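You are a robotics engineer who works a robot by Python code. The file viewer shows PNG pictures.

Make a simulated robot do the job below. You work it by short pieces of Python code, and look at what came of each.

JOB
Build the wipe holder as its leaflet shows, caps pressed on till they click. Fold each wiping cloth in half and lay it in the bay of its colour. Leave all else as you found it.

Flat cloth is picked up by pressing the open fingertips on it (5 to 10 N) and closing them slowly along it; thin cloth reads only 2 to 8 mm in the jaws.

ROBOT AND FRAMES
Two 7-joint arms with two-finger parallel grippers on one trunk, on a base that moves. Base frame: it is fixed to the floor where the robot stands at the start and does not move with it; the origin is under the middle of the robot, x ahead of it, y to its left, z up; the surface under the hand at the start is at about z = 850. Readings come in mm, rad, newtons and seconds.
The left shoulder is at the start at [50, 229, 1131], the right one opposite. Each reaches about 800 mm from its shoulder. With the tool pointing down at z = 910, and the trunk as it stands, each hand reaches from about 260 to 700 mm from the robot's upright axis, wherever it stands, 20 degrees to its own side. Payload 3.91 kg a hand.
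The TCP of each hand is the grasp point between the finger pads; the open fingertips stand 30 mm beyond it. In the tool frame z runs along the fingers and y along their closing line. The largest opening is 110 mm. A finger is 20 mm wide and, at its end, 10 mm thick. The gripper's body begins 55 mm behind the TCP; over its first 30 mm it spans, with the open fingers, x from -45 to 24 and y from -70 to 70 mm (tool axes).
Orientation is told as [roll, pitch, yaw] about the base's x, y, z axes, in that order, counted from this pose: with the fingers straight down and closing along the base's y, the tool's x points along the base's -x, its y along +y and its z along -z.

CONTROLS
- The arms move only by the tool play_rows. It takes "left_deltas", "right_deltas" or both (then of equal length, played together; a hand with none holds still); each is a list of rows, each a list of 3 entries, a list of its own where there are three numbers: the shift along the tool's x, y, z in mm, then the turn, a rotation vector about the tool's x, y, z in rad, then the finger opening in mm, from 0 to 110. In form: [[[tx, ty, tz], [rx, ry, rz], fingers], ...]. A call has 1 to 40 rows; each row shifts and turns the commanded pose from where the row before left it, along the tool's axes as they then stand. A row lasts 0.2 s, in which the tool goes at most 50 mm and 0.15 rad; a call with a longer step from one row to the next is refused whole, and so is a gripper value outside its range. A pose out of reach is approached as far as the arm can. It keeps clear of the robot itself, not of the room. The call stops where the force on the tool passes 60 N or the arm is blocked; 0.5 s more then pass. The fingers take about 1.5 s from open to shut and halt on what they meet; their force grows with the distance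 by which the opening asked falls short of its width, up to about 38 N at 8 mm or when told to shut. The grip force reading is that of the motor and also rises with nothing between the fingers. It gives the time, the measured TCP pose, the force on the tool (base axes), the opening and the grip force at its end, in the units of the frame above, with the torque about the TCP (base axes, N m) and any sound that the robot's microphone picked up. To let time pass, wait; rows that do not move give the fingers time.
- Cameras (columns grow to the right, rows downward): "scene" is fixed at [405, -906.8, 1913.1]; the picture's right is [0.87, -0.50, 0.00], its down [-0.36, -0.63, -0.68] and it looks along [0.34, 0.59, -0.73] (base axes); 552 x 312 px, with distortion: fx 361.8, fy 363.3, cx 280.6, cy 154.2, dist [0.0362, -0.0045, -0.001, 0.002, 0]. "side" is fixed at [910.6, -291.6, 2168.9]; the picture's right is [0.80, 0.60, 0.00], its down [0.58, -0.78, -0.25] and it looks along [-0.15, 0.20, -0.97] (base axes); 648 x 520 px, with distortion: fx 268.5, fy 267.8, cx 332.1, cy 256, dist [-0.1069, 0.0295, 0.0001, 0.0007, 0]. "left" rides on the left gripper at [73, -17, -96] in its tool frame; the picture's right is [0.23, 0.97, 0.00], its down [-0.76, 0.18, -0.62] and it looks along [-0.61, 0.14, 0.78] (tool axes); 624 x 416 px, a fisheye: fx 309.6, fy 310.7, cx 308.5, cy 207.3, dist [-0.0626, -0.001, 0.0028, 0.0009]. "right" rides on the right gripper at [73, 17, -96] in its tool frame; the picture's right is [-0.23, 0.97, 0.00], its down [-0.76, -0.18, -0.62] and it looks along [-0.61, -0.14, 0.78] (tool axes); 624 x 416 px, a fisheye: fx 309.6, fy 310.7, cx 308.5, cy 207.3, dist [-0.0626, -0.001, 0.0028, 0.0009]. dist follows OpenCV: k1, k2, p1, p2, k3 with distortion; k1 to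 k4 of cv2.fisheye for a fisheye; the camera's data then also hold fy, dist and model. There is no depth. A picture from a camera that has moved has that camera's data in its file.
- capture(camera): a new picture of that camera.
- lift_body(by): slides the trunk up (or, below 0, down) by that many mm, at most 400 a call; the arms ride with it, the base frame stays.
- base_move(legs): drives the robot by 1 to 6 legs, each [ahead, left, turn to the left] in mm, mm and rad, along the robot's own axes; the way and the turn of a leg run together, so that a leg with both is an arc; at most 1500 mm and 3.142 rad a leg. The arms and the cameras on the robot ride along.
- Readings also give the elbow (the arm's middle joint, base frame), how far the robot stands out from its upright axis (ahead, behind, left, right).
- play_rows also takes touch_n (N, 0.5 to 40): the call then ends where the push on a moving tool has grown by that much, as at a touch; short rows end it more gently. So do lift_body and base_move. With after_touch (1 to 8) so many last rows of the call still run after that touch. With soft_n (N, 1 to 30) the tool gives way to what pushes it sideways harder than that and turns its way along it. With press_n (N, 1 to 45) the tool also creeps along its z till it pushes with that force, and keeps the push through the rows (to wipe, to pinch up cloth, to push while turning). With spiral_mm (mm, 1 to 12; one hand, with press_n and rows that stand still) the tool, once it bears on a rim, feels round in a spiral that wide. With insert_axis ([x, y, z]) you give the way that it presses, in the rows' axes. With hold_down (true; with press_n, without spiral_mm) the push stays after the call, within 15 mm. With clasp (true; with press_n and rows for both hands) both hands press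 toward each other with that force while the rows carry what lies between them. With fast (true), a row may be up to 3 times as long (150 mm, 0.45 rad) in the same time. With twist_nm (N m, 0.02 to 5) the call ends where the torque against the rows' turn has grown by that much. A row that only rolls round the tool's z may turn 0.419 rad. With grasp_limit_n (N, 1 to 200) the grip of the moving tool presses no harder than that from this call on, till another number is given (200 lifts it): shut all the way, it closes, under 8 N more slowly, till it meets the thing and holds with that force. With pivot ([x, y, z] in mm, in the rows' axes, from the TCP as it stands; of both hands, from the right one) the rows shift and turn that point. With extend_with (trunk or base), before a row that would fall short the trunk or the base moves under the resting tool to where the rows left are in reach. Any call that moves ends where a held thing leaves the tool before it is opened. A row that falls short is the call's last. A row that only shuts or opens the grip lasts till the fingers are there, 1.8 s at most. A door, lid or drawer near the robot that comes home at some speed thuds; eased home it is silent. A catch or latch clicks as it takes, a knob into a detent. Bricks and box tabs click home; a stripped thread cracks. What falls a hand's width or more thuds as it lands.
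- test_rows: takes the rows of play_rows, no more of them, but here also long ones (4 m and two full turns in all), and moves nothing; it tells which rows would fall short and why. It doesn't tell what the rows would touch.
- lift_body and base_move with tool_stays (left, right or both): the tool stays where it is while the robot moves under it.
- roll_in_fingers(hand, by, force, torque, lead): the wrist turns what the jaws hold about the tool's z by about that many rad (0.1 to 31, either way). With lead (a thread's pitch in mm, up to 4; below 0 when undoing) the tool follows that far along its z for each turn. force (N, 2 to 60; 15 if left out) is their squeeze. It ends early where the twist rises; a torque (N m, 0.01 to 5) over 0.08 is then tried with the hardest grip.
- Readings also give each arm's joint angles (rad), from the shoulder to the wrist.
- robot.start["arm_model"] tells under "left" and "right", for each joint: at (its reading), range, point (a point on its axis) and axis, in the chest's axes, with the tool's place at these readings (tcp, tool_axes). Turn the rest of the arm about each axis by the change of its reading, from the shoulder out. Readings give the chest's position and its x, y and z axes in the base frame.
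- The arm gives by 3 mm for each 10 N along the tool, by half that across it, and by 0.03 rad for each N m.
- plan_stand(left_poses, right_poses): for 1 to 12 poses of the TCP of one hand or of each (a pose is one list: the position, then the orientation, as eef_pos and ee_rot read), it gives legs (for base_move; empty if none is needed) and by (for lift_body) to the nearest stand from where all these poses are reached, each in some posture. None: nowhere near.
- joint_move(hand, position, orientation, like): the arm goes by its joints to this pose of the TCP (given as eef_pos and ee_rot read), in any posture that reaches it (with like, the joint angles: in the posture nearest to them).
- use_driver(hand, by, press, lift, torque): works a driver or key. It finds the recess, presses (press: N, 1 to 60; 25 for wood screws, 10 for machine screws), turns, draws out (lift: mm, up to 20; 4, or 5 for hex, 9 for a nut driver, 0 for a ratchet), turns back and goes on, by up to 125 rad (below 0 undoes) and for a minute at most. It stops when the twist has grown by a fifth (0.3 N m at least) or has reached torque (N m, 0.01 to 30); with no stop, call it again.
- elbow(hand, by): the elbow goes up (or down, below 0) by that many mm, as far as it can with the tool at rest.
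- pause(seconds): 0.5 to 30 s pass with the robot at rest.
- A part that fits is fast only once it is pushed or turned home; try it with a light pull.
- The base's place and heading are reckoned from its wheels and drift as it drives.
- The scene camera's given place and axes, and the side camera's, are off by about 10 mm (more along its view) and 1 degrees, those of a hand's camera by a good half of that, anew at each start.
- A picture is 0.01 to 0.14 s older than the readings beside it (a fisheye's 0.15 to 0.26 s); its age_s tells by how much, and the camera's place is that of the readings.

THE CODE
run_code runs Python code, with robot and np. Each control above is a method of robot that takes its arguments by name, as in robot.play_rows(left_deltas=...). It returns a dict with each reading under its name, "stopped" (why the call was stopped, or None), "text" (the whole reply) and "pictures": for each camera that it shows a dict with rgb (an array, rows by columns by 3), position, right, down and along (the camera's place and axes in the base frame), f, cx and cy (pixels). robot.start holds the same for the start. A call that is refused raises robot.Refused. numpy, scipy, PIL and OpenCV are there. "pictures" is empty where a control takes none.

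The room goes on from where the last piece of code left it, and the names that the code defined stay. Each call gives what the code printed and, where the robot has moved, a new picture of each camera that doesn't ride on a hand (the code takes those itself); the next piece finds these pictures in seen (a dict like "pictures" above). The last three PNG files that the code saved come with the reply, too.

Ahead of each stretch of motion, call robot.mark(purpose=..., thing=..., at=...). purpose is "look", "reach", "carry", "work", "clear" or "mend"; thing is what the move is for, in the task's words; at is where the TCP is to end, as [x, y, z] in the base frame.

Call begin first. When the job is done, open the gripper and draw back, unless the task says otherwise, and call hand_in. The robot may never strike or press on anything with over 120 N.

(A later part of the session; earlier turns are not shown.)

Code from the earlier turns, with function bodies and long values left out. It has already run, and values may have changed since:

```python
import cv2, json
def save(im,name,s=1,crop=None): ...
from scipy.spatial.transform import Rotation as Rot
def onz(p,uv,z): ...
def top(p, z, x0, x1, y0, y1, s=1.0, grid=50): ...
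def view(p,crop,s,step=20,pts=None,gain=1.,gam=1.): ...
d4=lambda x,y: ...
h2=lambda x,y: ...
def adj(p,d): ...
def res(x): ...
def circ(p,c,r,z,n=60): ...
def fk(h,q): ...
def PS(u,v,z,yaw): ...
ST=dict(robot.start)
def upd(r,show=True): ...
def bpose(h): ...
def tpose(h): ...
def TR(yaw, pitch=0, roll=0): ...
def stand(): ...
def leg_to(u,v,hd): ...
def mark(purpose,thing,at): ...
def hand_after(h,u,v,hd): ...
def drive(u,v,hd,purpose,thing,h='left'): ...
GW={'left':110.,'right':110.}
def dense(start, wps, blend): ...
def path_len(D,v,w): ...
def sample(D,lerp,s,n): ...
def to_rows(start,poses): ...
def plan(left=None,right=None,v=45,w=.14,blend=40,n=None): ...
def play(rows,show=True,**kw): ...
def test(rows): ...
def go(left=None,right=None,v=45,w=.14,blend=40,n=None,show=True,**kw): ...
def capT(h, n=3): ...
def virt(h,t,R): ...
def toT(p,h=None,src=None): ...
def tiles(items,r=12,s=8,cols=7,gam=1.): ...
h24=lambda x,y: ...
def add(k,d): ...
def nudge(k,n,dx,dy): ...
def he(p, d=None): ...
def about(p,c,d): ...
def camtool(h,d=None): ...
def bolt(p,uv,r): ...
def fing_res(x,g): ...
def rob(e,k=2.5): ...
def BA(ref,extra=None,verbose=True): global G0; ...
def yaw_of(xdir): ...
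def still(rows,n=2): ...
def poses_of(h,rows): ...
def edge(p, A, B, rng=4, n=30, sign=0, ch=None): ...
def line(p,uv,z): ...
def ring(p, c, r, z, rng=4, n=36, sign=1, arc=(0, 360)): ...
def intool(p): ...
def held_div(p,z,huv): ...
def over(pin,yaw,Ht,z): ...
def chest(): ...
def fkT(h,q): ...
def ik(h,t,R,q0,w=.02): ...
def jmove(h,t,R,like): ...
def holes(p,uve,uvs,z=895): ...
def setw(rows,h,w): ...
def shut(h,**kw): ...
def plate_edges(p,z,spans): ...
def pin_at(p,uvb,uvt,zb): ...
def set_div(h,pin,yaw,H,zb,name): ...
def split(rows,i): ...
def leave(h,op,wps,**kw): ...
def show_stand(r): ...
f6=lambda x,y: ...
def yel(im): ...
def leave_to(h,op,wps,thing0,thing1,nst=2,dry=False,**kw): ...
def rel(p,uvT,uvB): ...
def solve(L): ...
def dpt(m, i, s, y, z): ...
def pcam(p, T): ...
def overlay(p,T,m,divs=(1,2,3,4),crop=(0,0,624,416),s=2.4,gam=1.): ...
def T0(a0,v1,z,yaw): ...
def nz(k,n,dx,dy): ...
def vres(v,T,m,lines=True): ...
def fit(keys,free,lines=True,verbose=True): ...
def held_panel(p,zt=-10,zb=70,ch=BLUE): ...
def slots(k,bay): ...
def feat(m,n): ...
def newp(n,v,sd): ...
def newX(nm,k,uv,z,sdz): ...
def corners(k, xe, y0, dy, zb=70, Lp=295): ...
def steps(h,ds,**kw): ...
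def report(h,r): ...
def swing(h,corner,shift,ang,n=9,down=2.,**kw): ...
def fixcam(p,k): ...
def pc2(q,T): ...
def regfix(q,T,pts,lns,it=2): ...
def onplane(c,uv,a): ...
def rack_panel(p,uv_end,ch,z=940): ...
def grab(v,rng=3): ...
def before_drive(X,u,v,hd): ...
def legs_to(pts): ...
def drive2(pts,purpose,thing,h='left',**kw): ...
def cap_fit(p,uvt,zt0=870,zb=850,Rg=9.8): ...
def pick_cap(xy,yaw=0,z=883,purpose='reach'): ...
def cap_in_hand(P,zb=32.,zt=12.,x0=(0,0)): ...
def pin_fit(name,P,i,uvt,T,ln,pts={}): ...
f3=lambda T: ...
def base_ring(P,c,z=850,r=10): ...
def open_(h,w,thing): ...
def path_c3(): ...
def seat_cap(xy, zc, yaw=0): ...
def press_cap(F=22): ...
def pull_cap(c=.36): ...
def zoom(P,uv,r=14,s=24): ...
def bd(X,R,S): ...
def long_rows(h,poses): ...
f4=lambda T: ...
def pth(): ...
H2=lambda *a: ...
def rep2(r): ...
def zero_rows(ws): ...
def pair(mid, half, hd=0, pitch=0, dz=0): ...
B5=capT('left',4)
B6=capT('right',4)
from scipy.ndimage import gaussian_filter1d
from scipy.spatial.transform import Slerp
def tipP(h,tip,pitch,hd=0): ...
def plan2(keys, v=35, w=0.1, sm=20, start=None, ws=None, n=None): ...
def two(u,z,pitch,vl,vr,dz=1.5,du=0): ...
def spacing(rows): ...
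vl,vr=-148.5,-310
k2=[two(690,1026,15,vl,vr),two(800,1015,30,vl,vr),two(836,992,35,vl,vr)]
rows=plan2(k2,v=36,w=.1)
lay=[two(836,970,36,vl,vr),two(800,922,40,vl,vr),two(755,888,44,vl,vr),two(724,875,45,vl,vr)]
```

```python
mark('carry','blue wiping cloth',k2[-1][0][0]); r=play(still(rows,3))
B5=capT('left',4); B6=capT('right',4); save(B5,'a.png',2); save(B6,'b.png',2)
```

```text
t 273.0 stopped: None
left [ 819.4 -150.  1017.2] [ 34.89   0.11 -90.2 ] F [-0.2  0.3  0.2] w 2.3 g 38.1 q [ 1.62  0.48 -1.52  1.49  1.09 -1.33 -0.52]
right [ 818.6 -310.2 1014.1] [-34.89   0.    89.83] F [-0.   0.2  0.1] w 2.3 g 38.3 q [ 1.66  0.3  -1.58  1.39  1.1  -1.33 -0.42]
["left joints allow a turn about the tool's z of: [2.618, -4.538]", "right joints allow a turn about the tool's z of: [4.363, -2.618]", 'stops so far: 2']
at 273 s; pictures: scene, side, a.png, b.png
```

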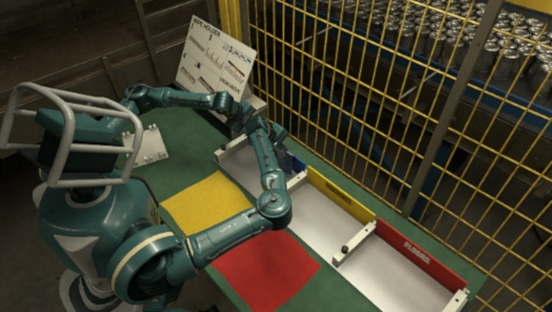

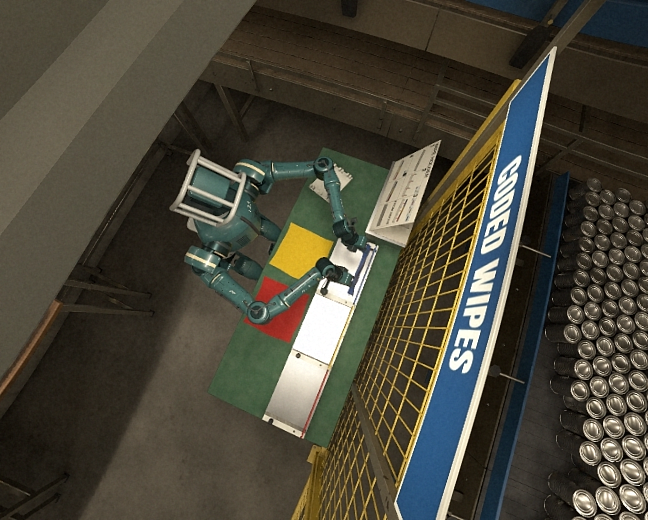

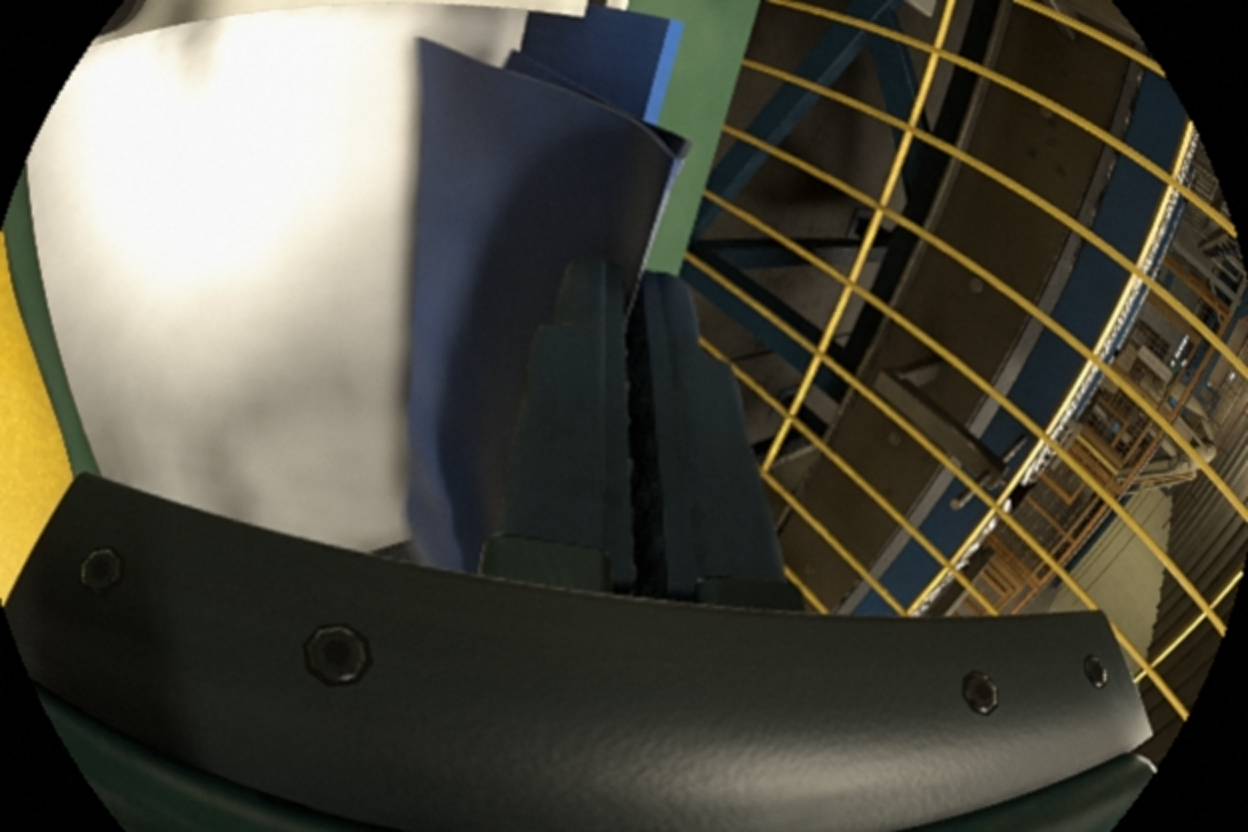

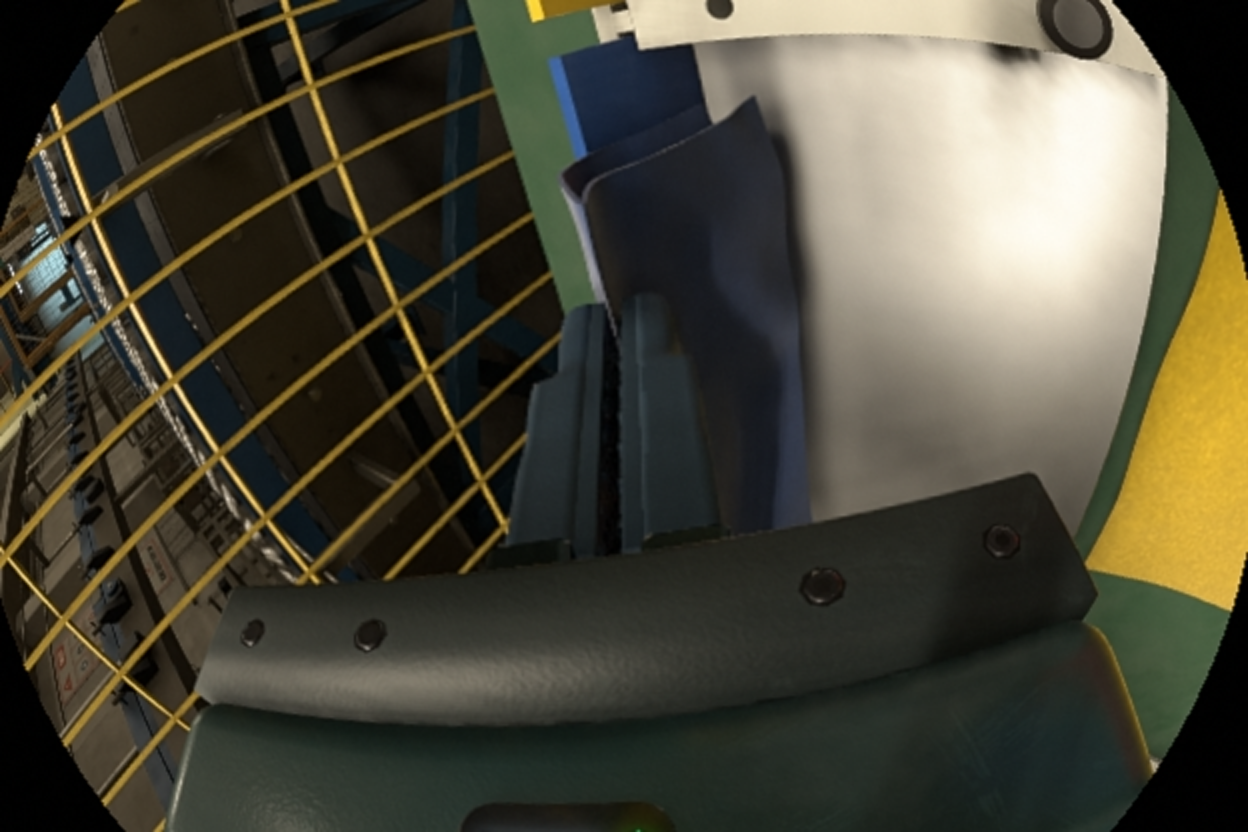

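```python
for z in(885,875):
    print(z,'L near/far corner',onz(he(B5),H2((417,37),(514,49)),z).round(1),'near edge',onz(he(B5),H2((413,250),(409,450)),z).round(1))
    print(z,'R near/far corner',onz(he(B6),H2((755,96),(705,102)),z).round(1),'near edge',onz(he(B6),H2((793,230),(809,500)),z).round(1))
print('div1 top edge',onz(he(B5),H2((585,17),(400,5),(92,46)),900).round(1),'panel foot',onz(he(B5),H2((525,40)),855).round(1),'front',onz(he(B5),H2((45,300)),855).round(1))
print('div2 top edge',onz(he(B6),H2((640,49),(900,35),(1163,77)),900).round(1),'panel foot',onz(he(B6),H2((700,75)),855).round(1),'front',onz(he(B6),H2((1158,250)),855).round(1))
```

```text
885 L near/far corner [[ 824.  -109.1  885. ]
 [ 858.8 -111.7  885. ]] near edge [[ 832.3 -186.2  885. ]
 [ 834.2 -283.3  885. ]]
885 R near/far corner [[ 841.2 -344.6  885. ]
 [ 861.6 -342.9  885. ]] near edge [[ 834.  -292.   885. ]
 [ 834.2 -145.6  885. ]]
875 L near/far corner [[ 827.3 -110.   875. ]
 [ 864.  -112.8  875. ]] near edge [[ 836.  -191.3  875. ]
 [ 838.1 -293.4  875. ]]
875 R near/far corner [[ 845.7 -342.6  875. ]
 [ 867.2 -340.9  875. ]] near edge [[ 838.2 -287.4  875. ]
 [ 838.4 -133.7  875. ]]
div1 top edge [[873.7 -96.1 900. ]
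 [812.1 -97.7 900. ]
 [721.9 -98.5 900. ]] panel foot [[ 878.2 -110.8  855. ]] front [[ 682.3 -189.1  855. ]]
div2 top edge [[ 874.1 -368.1  900. ]
 [ 783.3 -368.4  900. ]
 [ 699.9 -368.9  900. ]] panel foot [[ 878.  -349.3  855. ]] front [[ 685.1 -298.4  855. ]]
at 273 s; pictures: none, as the robot has not moved
```

```python
def lay_keys(vl,vr,u0=836,u1=726,dz=1.5):
    f=lambda u:u0+(u-836)*(u0-u1)/(836-726)
    return [two(f(u),z,p,vl,vr,dz) for u,z,p in((835,972,36),(818,958,38),(802,948,39),(782,932,41),(751,903,43),(726,875,45))]
vl,vr=-155.5,-317.5
K=lay_keys(vl,vr); rows=plan2(K,v=14,w=.1,sm=5); print(*spacing(rows)); t=test(rows)
if 'every row is in reach' in t['text']:
    mark('work','blue wiping cloth',K[-1][0][0]); r=play(still(rows,2),show=False); rep2(r)
    B7=capT('left',4); B8=capT('right',4); save(B7,'a.png',2); save(B8,'b.png',2)
```

```text
[160.8 161.8 162.  162.  162.  162.  162.  162.  162.  162.  162.  162.  162.  162. ] [[ 836. -232.  985.]
 [ 834. -236.  973.]
 [ 826. -236.  965.]
 [ 816. -236.  957.]
 [ 805. -236.  950.]
 [ 795. -236.  942.]
 [ 785. -236.  934.]
 [ 775. -236.  926.]
 [ 766. -236.  917.]
 [ 756. -236.  908.]
 [ 747. -236.  899.]
 [ 739. -236.  889.]
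 [ 730. -236.  880.]
 [ 726. -236.  875.]]
test 14 rows: every row is in reach
None [ 704.3 -155.6  897.7] [ 45.09  -0.29 -89.8 ] F [-0.2  0.1 -0.3] T [-0.04 -0.02 -0.06] 2.3 []
None [ 705.  -318.1  895.3] [-44.98   0.11  90.  ] F [0.1 0.4 0.1] T [-0.03  0.06 -0.01] 2.3 []
at 277 s; pictures: scene, side, a.png, b.png
```

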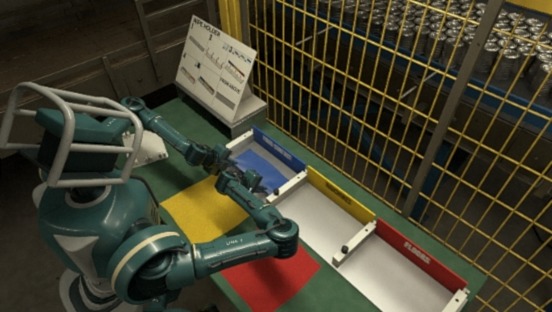

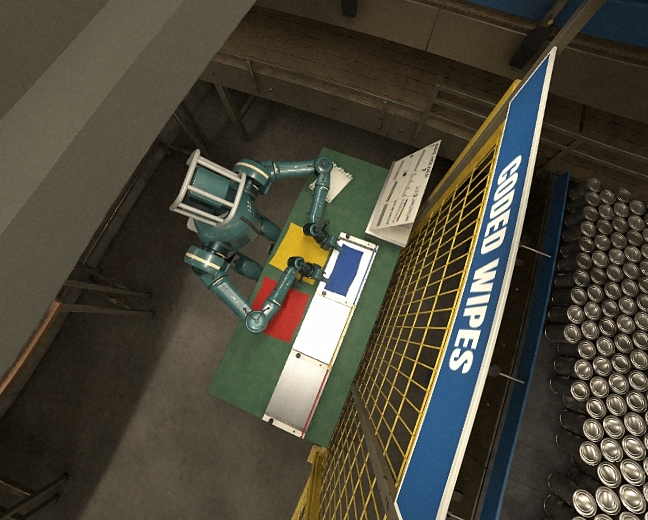

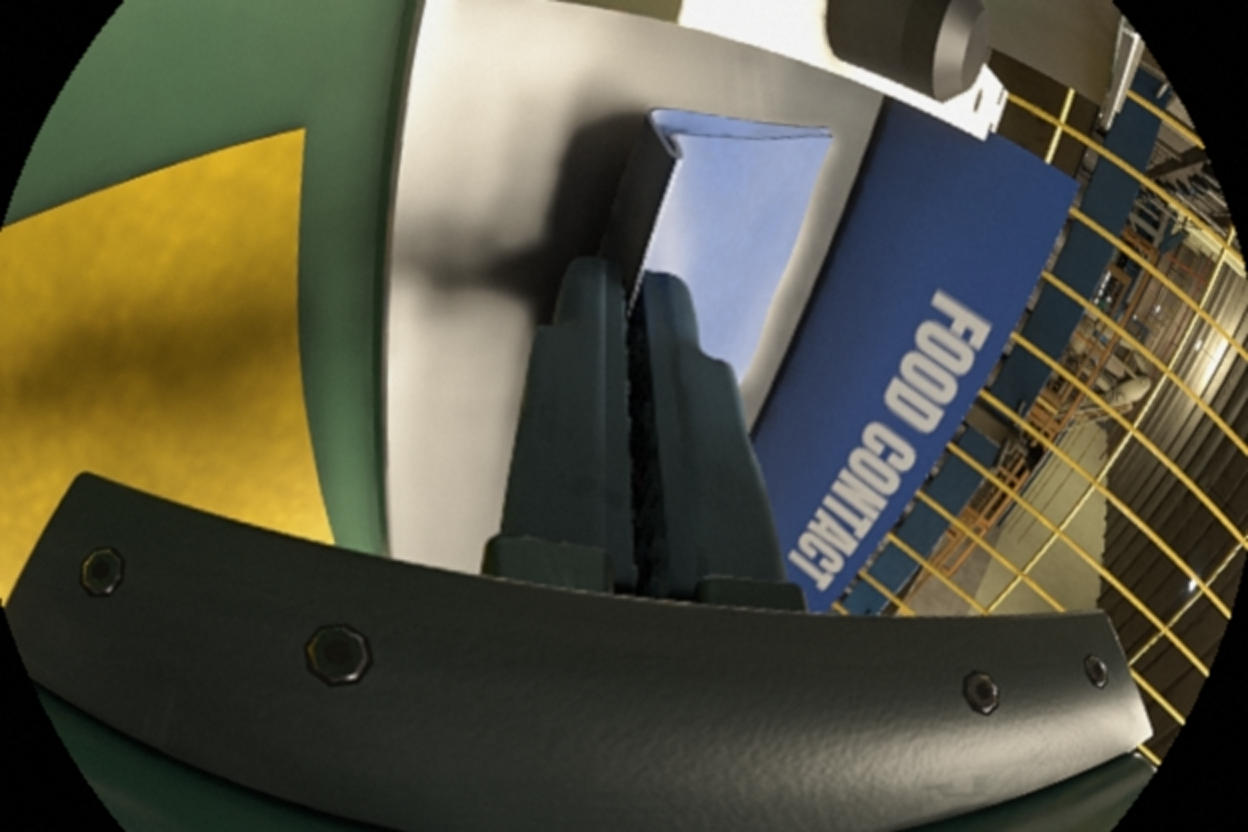

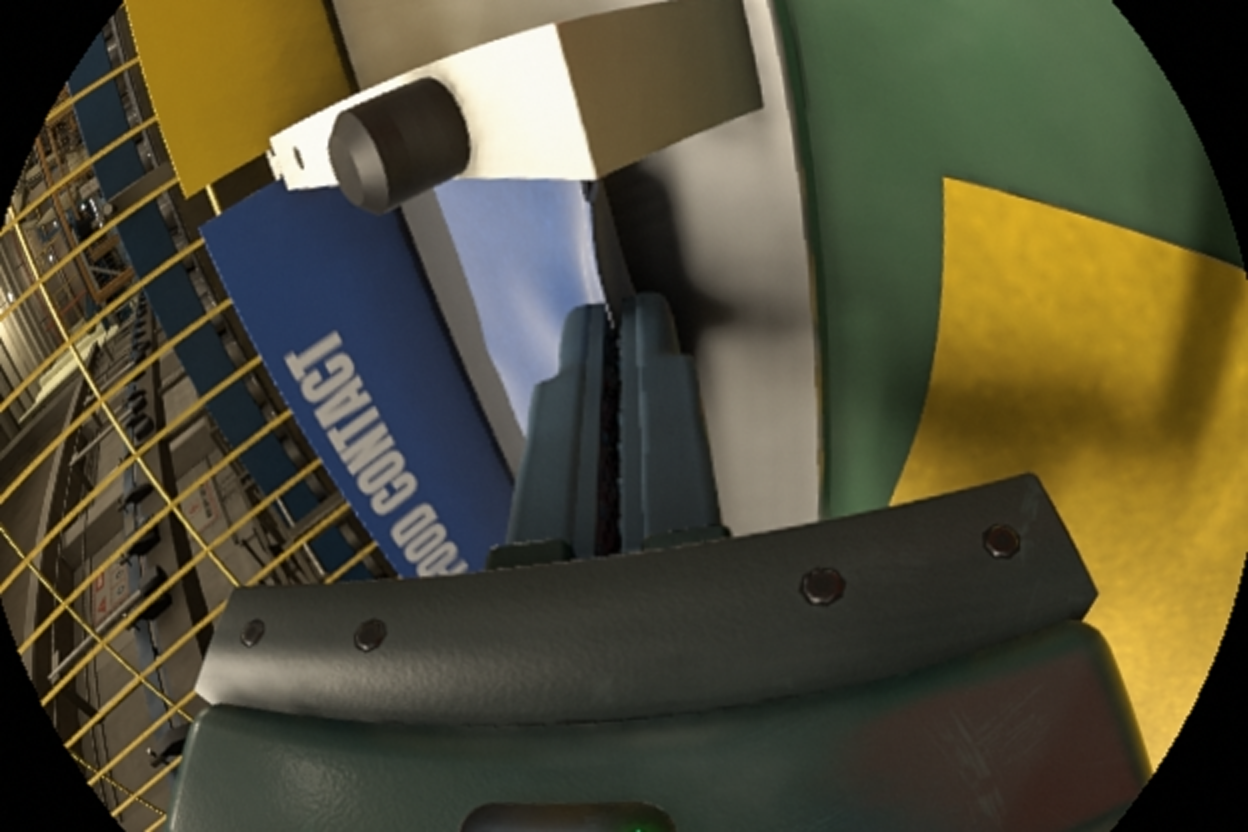

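```python
def release(thing):
    mark('clear',thing,tpose('left')[0]); r=play(zero_rows([16]),show=False); rep2(r)
def back_keys(d=42):
    return tuple((tpose(h)[0]-tpose(h)[1]@[0,0,d],tpose(h)[1]) for h in('left','right'))
hd=-2.8
hov=((np.array([541,-152,940.]),TR(-90+hd)),(np.array([533,-317,937.]),TR(90+hd)))
t=test(plan2([back_keys(),hov],v=35,w=.12))
if 'every row is in reach' in t['text']:
    release('blue wiping cloth')
    B9=capT('left',4)
    bk=back_keys(); rows=plan2([back_keys(15),bk,hov],v=26,w=.12,sm=8,ws=[16,18,50]); 
    mark('reach','yellow wiping cloth',[541,-152,883]); r=play(still(rows,2),show=False); rep2(r)
    YL=capT('left',4); YR=capT('right',4); save(B9,'c.png',1); save(YL,'a.png',2); save(YR,'b.png',2)
```

```text
test 9 rows: every row is in reach
None [ 704.2 -155.6  898.2] [ 45.09  -0.4  -89.8 ] F [-0.   0.3 -0.1] T [-0.04 -0.02 -0.05] 16.1 []
None [ 705.1 -318.3  895.4] [-44.92   0.11  89.88] F [ 0.1  0.2 -0.1] T [-0.02  0.   -0.01] 16.1 []
None [ 541.7 -152.1  940.1] [ -0.17   0.4  -92.78] F [ 0.  -0.4  0.1] T [0.04 0.   0.  ] 50.6 []
None [ 532.7 -318.   936.6] [-0.11 -0.17 87.59] F [0.  0.  0.3] T [0.   0.   0.01] 50.6 []
at 281 s; pictures: scene, side, c.png, a.png, b.png
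```

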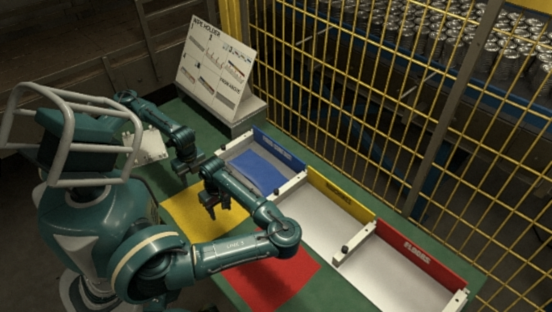

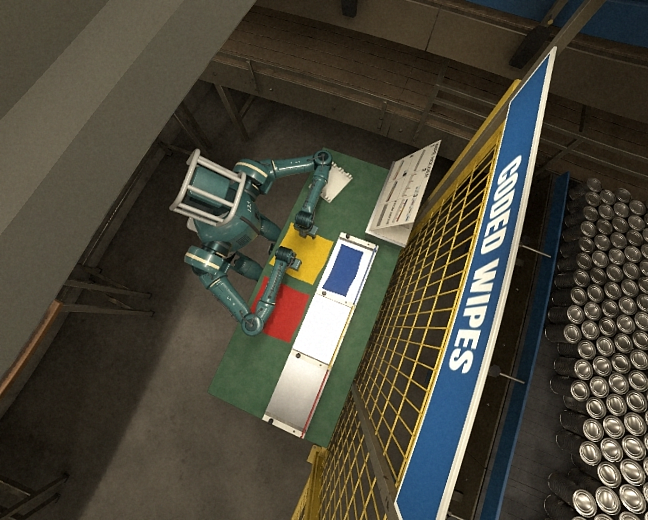

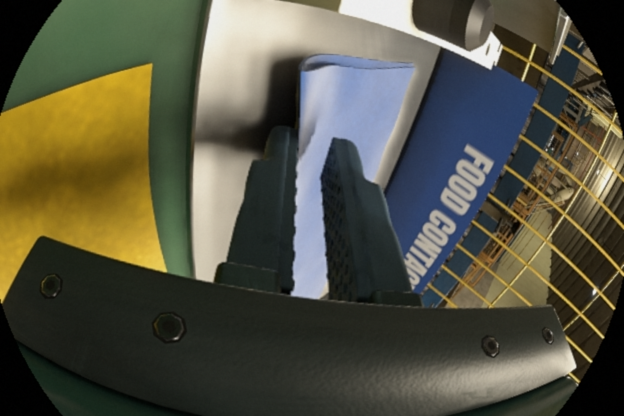

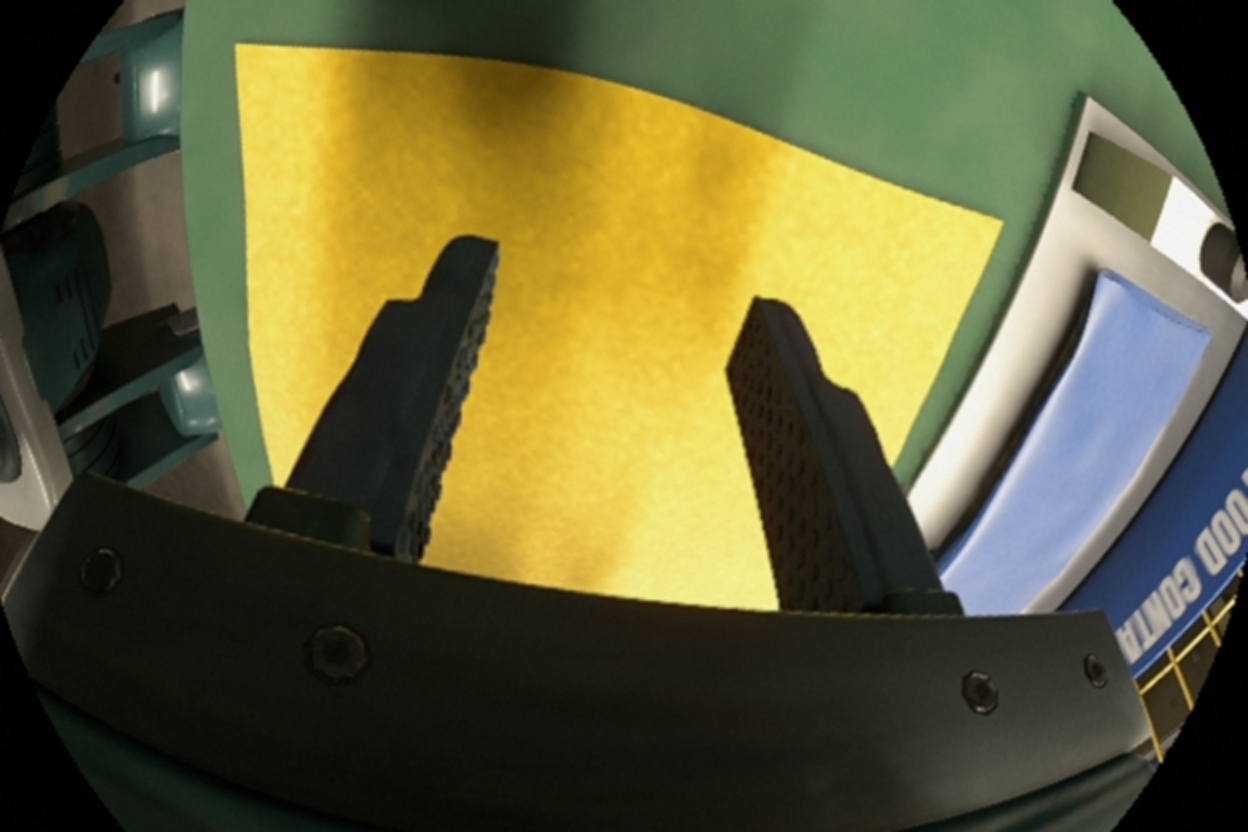

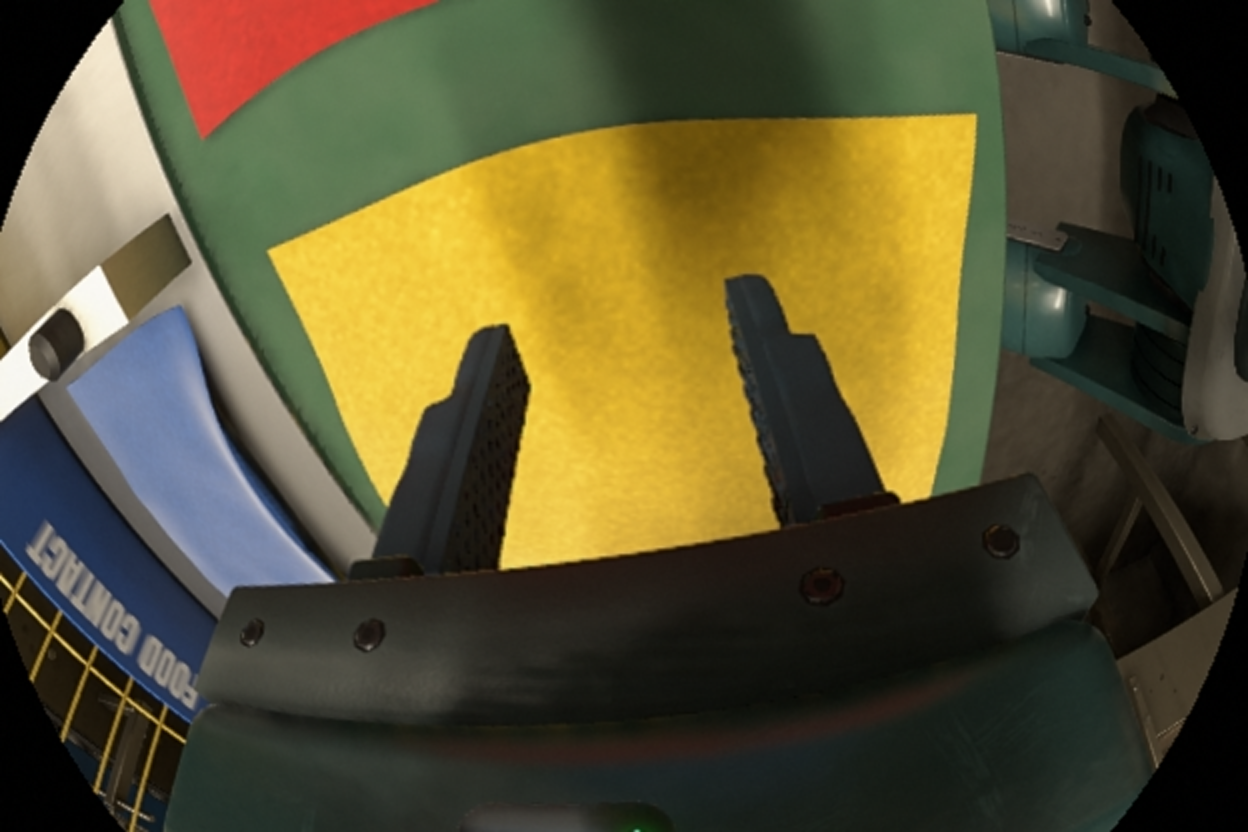

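```python
print('Y left',onz(he(YL),H2((235,43),(1004,222)),853).round(1),'edges at grip',onz(he(YL),H2((243,160),(965,305),(660,95)),853).round(1))
print('Y right',onz(he(YR),H2((977,114),(267,251)),850.2).round(1),onz(he(YR),H2((968,210),(305,330),(610,127)),850.2).round(1))
save(np.hstack([top(he(YL),856,380,900,-420,-40,1.8),top(he(YR),853,380,900,-420,-40,1.8)]),'a.png')
save(np.hstack([view(seen['scene'],(205,120,315,215),7,step=0),cv2.resize(view(seen['side'],(305,228,385,308),9,step=0),(665,665))]),'b.png')
```

```text
Y left [[ 417.5 -104.6  853. ]
 [ 667.4 -119.7  853. ]] edges at grip [[ 422.1 -144.2  853. ]
 [ 665.6 -153.7  853. ]
 [ 546.9 -114.7  853. ]]
Y right [[ 405.2 -342.5  850.2]
 [ 655.4 -356.8  850.2]] [[ 411.5 -307.2  850.2]
 [ 656.6 -321.6  850.2]
 [ 526.7 -356.   850.2]]
at 281 s; pictures: a.png, b.png
```

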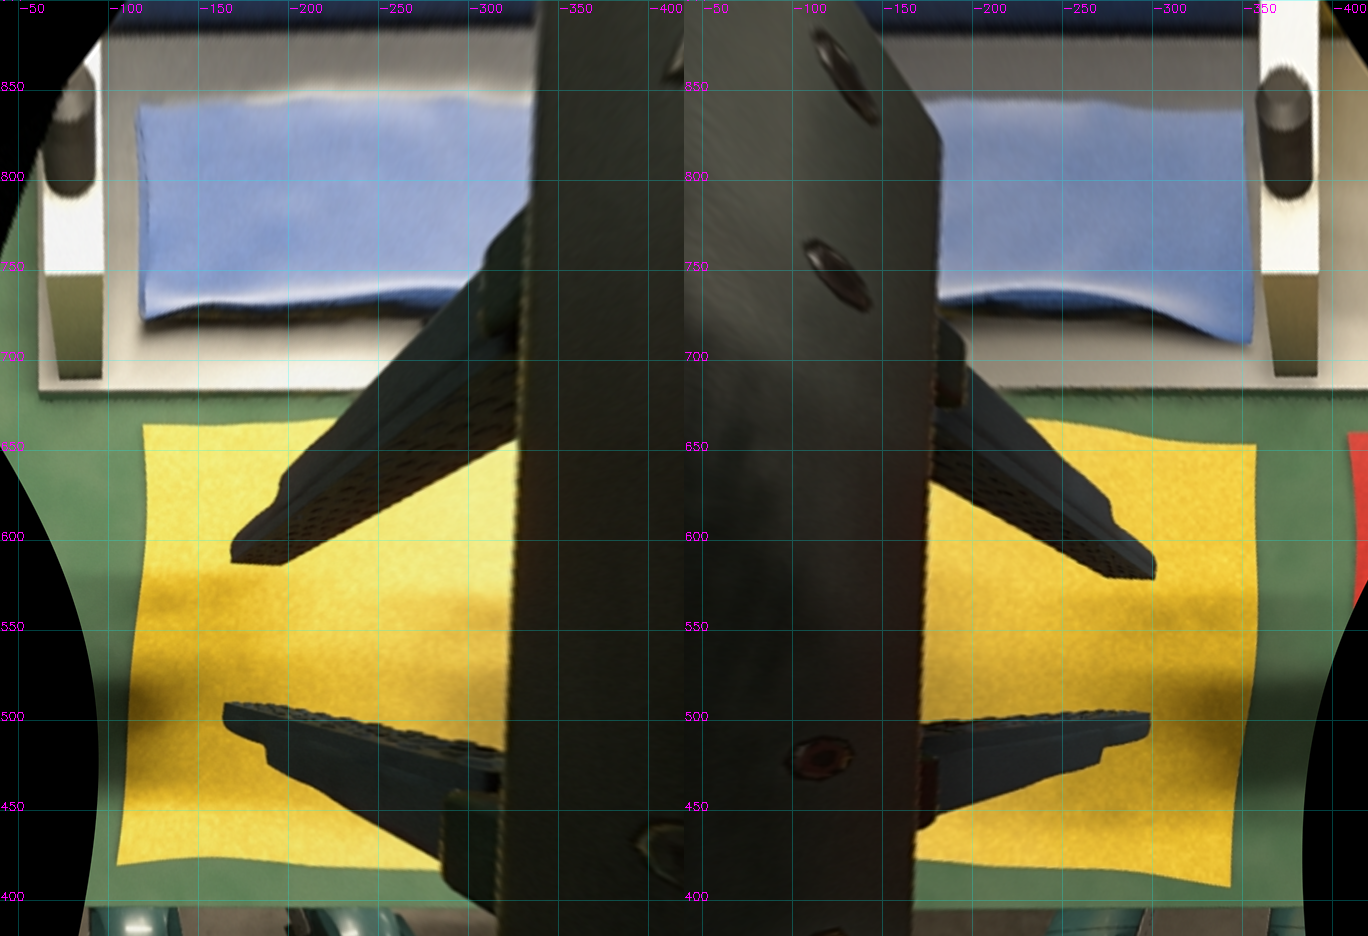

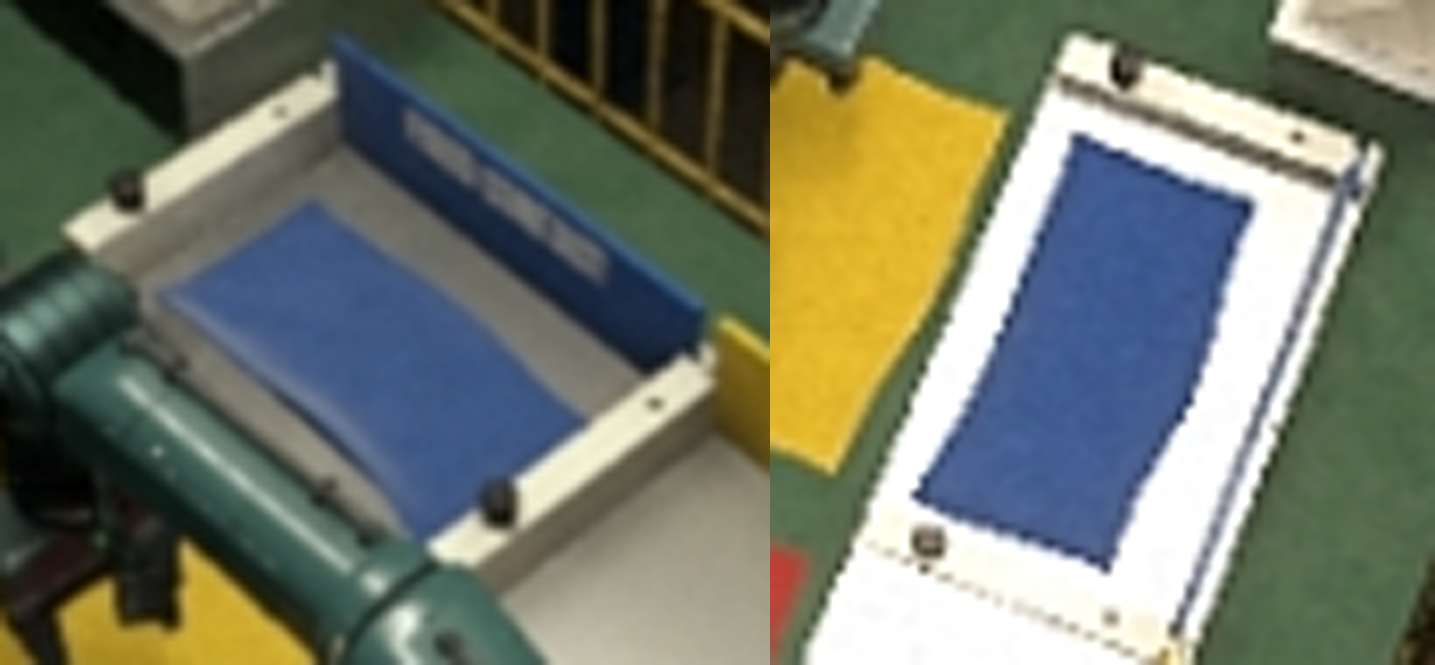

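```python
def pinch(gl,gr,hd,thing):
    K=[((np.array(gl)+[0,0,15],TR(-90+hd)),(np.array(gr)+[0,0,15],TR(90+hd))),((np.array(gl),TR(-90+hd)),(np.array(gr),TR(90+hd)))]
    mark('reach',thing,np.array(gl)-[0,0,5]); r=play(plan2(K,v=20,sm=3),show=False); rep2(r)
    if r['stopped']: return
    r=play(zero_rows([50]*4),show=False,press_n=7); rep2(r)
    if min(ST['left_contact_force'][2],ST['right_contact_force'][2])<4: return
    mark('work',thing,tpose('left')[0])
    r=play(zero_rows([46,42,38,34,30,26,22,18,14,0]),show=False,press_n=7); rep2(r); print(ST['left_gripper_force'],ST['right_gripper_force'],ST['time'])
pinch([542,-152,888.],[533,-318,885.],-2.8,'yellow wiping cloth')
B3=capT('left',4); B4=capT('right',4); save(B3,'a.png',2); save(B4,'b.png',2)
```

```text
None [ 542.2 -151.9  887.4] [  0.23   0.11 -92.78] F [ 0.  -0.3  0.2] T [ 0.03 -0.01  0.  ] 50.6 []
None [ 532.7 -318.   884.3] [-0.17 -0.17 87.25] F [-0.  -0.1  0.3] T [ 0.01 -0.01  0.01] 50.6 []
None [ 542.9 -151.7  883.1] [  0.29  -0.29 -92.78] F [-0.   0.6  7.4] T [ 0.06 -0.05  0.  ] 48.3 []
None [ 533.2 -317.8  880.5] [-0.23  0.17 87.07] F [-0.  -1.   8.1] T [-0.01 -0.05 -0.02] 48.3 []
None [ 542.5 -152.3  883.2] [  0.52  -0.11 -92.89] F [0.2 0.3 7. ] T [ 0.03 -0.03  0.01] 2.3 []
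None [ 533.1 -317.2  880.5] [-0.23  0.17 87.07] F [0.6 0.9 7.2] T [ 0.   -0.06 -0.03] 2.3 []
38.1 38.1 287.7
at 288 s; pictures: scene, side, a.png, b.png
```

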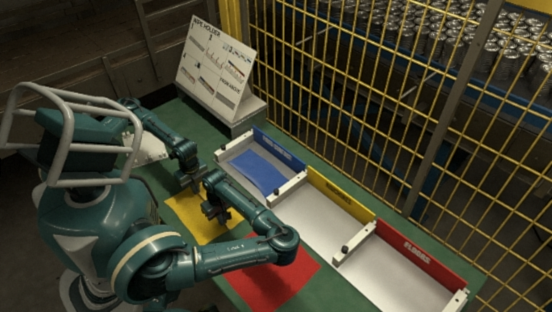

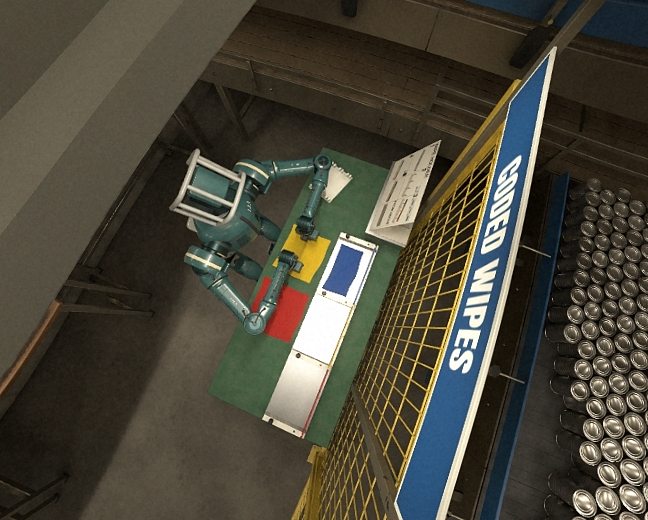

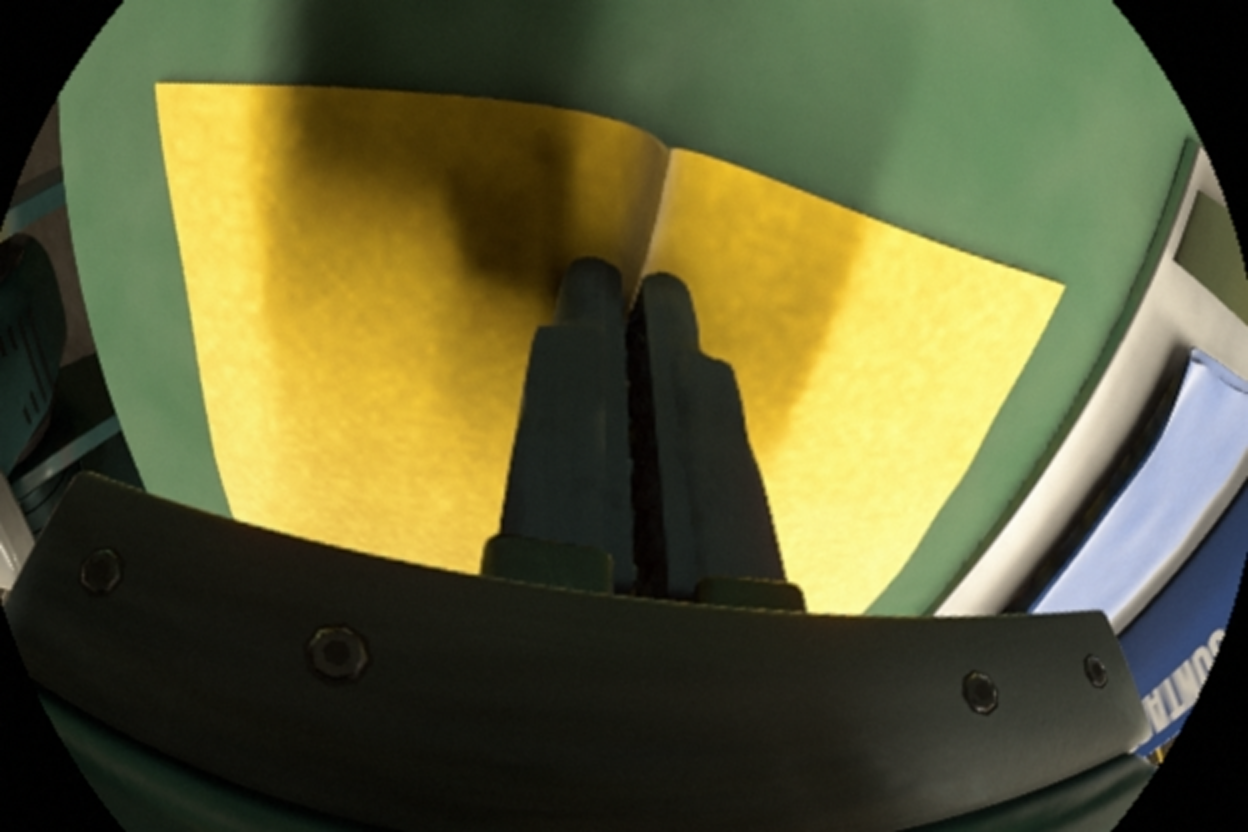

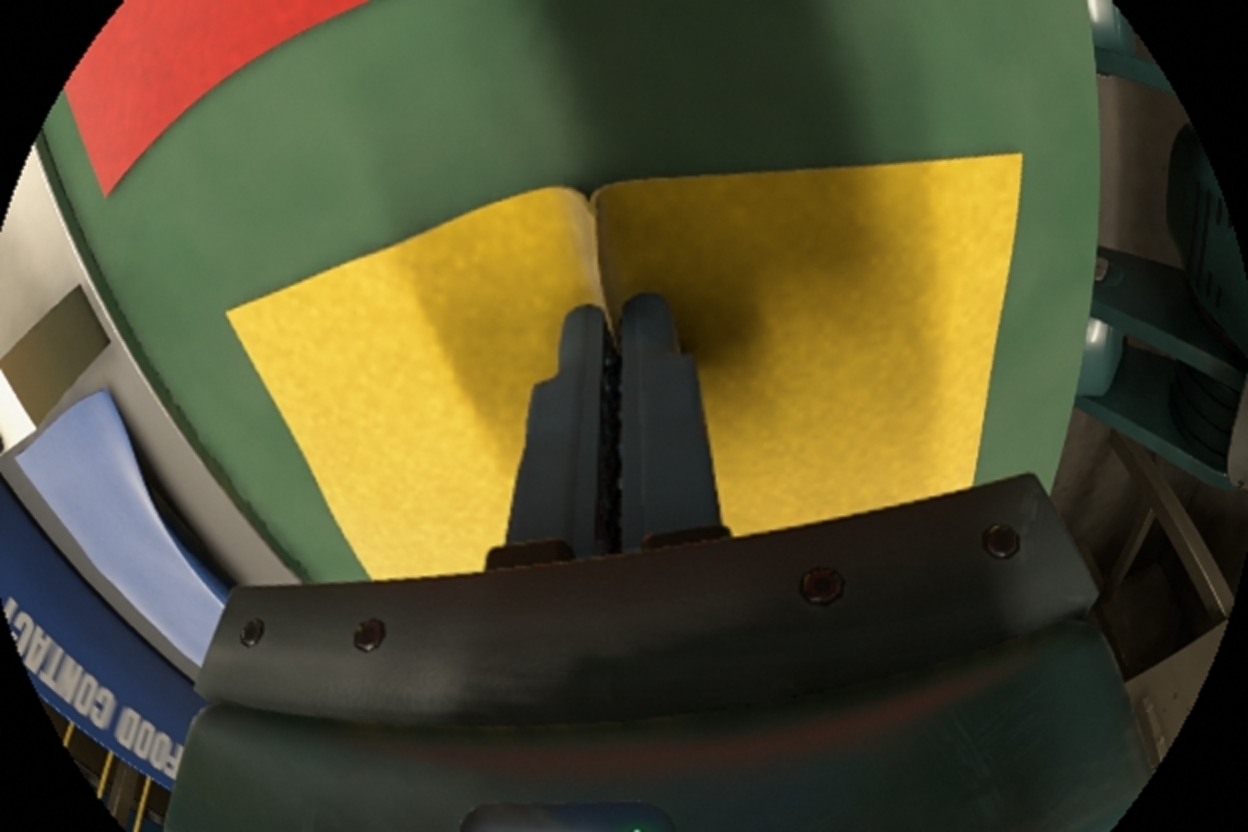

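```python
def lift_fold(thing,H=172):
    pl,Rl=tpose('left'); pr,Rr=tpose('right'); zs=np.array([4,10,19,32,48,68,90,112,134,153,168,177])*H/177
    rows={h+'_deltas':to_rows((p,R_),[(p+[0,s*1.2*z/H,z],R_,0) for z in zs]) for h,p,R_,s in(('left',pl,Rl,-1),('right',pr,Rr,1))}
    t=test(rows)
    if 'every row is in reach' in t['text']:
        mark('work',thing,pl+[0,0,H]); r=play(still(rows,1),show=False); rep2(r); return r
for S in((210,-650,0),(215,-670,0)):
    up=tuple((tpose(h)[0]+[0,0,172],tpose(h)[1]) for h in('left','right'))
    K=[two(700,1026,15,-459,-621),two(836,992,35,-459,-621),two(726,875,45,-459,-621),((np.array([537,-452,940.]),TR(-90)),(np.array([537,-618,940.]),TR(90))),((np.array([537,-452,880.]),TR(-90)),(np.array([537,-618,880.]),TR(90))),((np.array([537,-452,1055.]),TR(-90)),(np.array([537,-618,1055.]),TR(90))),two(640,1026,10,-767,-929),two(836,992,35,-767,-929),two(726,875,45,-767,-929)]
    K=[up]+[tuple(bd(*k[i],S) for i in(0,1)) for k in K]
    print(S); test({h+'_deltas':long_rows(h,[k[i] for k in K]) for i,h in enumerate(('left','right'))})
r=lift_fold('yellow wiping cloth')
B5=capT('left',4); B6=capT('right',4); save(B5,'a.png',1); save(B6,'b.png',1)
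```

```text
(210, -650, 0)
test 10 rows: every row is in reach
(215, -670, 0)
test 10 rows: every row is in reach
test 12 rows: every row is in reach
None [ 542.5 -153.1 1052.7] [  0.29   0.   -93.01] F [ 0.  -0.4 -0.1] T [0.03 0.01 0.  ] 2.3 []
None [ 533.9 -316.6 1049.7] [ 0.11  0.23 87.07] F [ 0.   0.1 -0.2] T [-0.02 -0.    0.01] 2.3 []
at 291 s; pictures: scene, side, a.png, b.png
```

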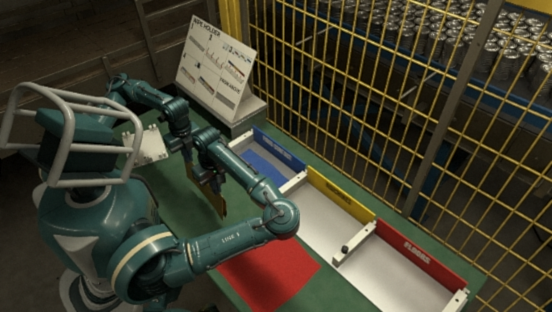

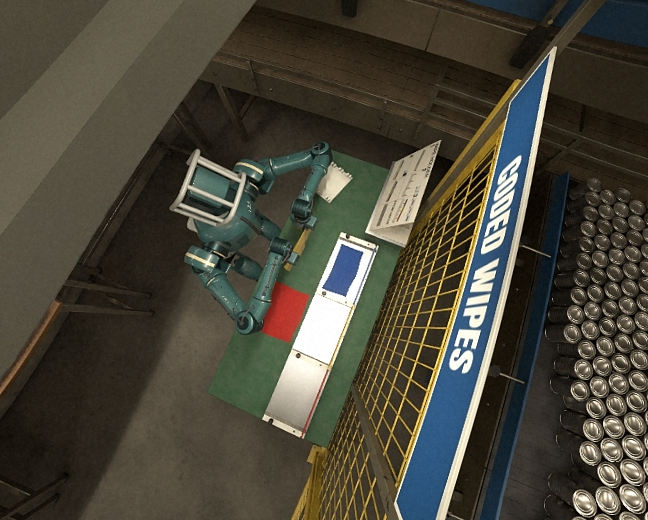

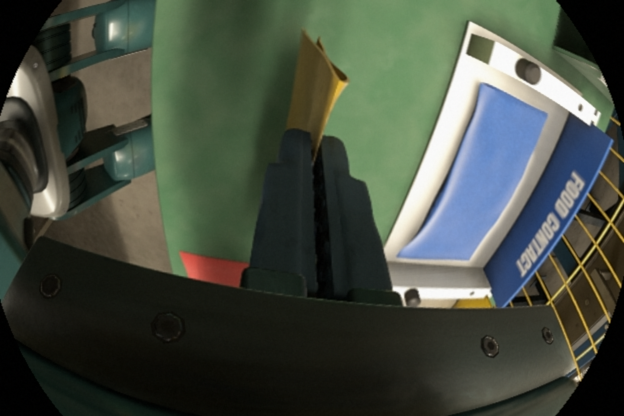

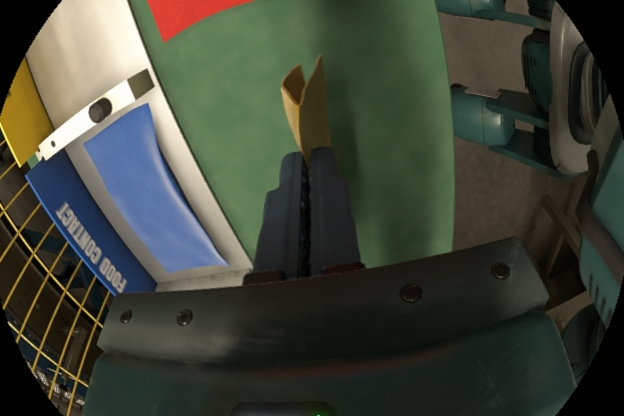

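```python
r=drive(210,-640,0,'carry','yellow wiping cloth','left')
B5=capT('left',4); B6=capT('right',4)
save(np.hstack([top(he(B5),856,380,900,-900,-360,1.3),top(he(B6),853,380,900,-900,-360,1.3)]),'a.png'); save(B5,'b.png',2); save(B6,'c.png',2)
```

```text
t 294.6 stopped: None
left [ 550.1 -521.9 1052.7] [  0.29   0.   -93.18] F [-0.  -0.1  0.1] w 2.3 g 38.0 q [ 1.73  0.65 -1.35  2.12  1.84 -1.77 -0.11]
right [ 541.1 -685.5 1049.4] [ 0.11  0.23 86.9 ] F [-0.2  0.   0.1] w 2.3 g 38.5 q [ 1.72  0.46 -1.36  2.06  1.83 -1.76  0.12]
['stops so far: 2']
(array([ 209.1, -631.6, 1133.1]), -0.07) [355.2, -563.7, 0.238]
at 295 s; pictures: scene, side, a.png, b.png, c.png
```

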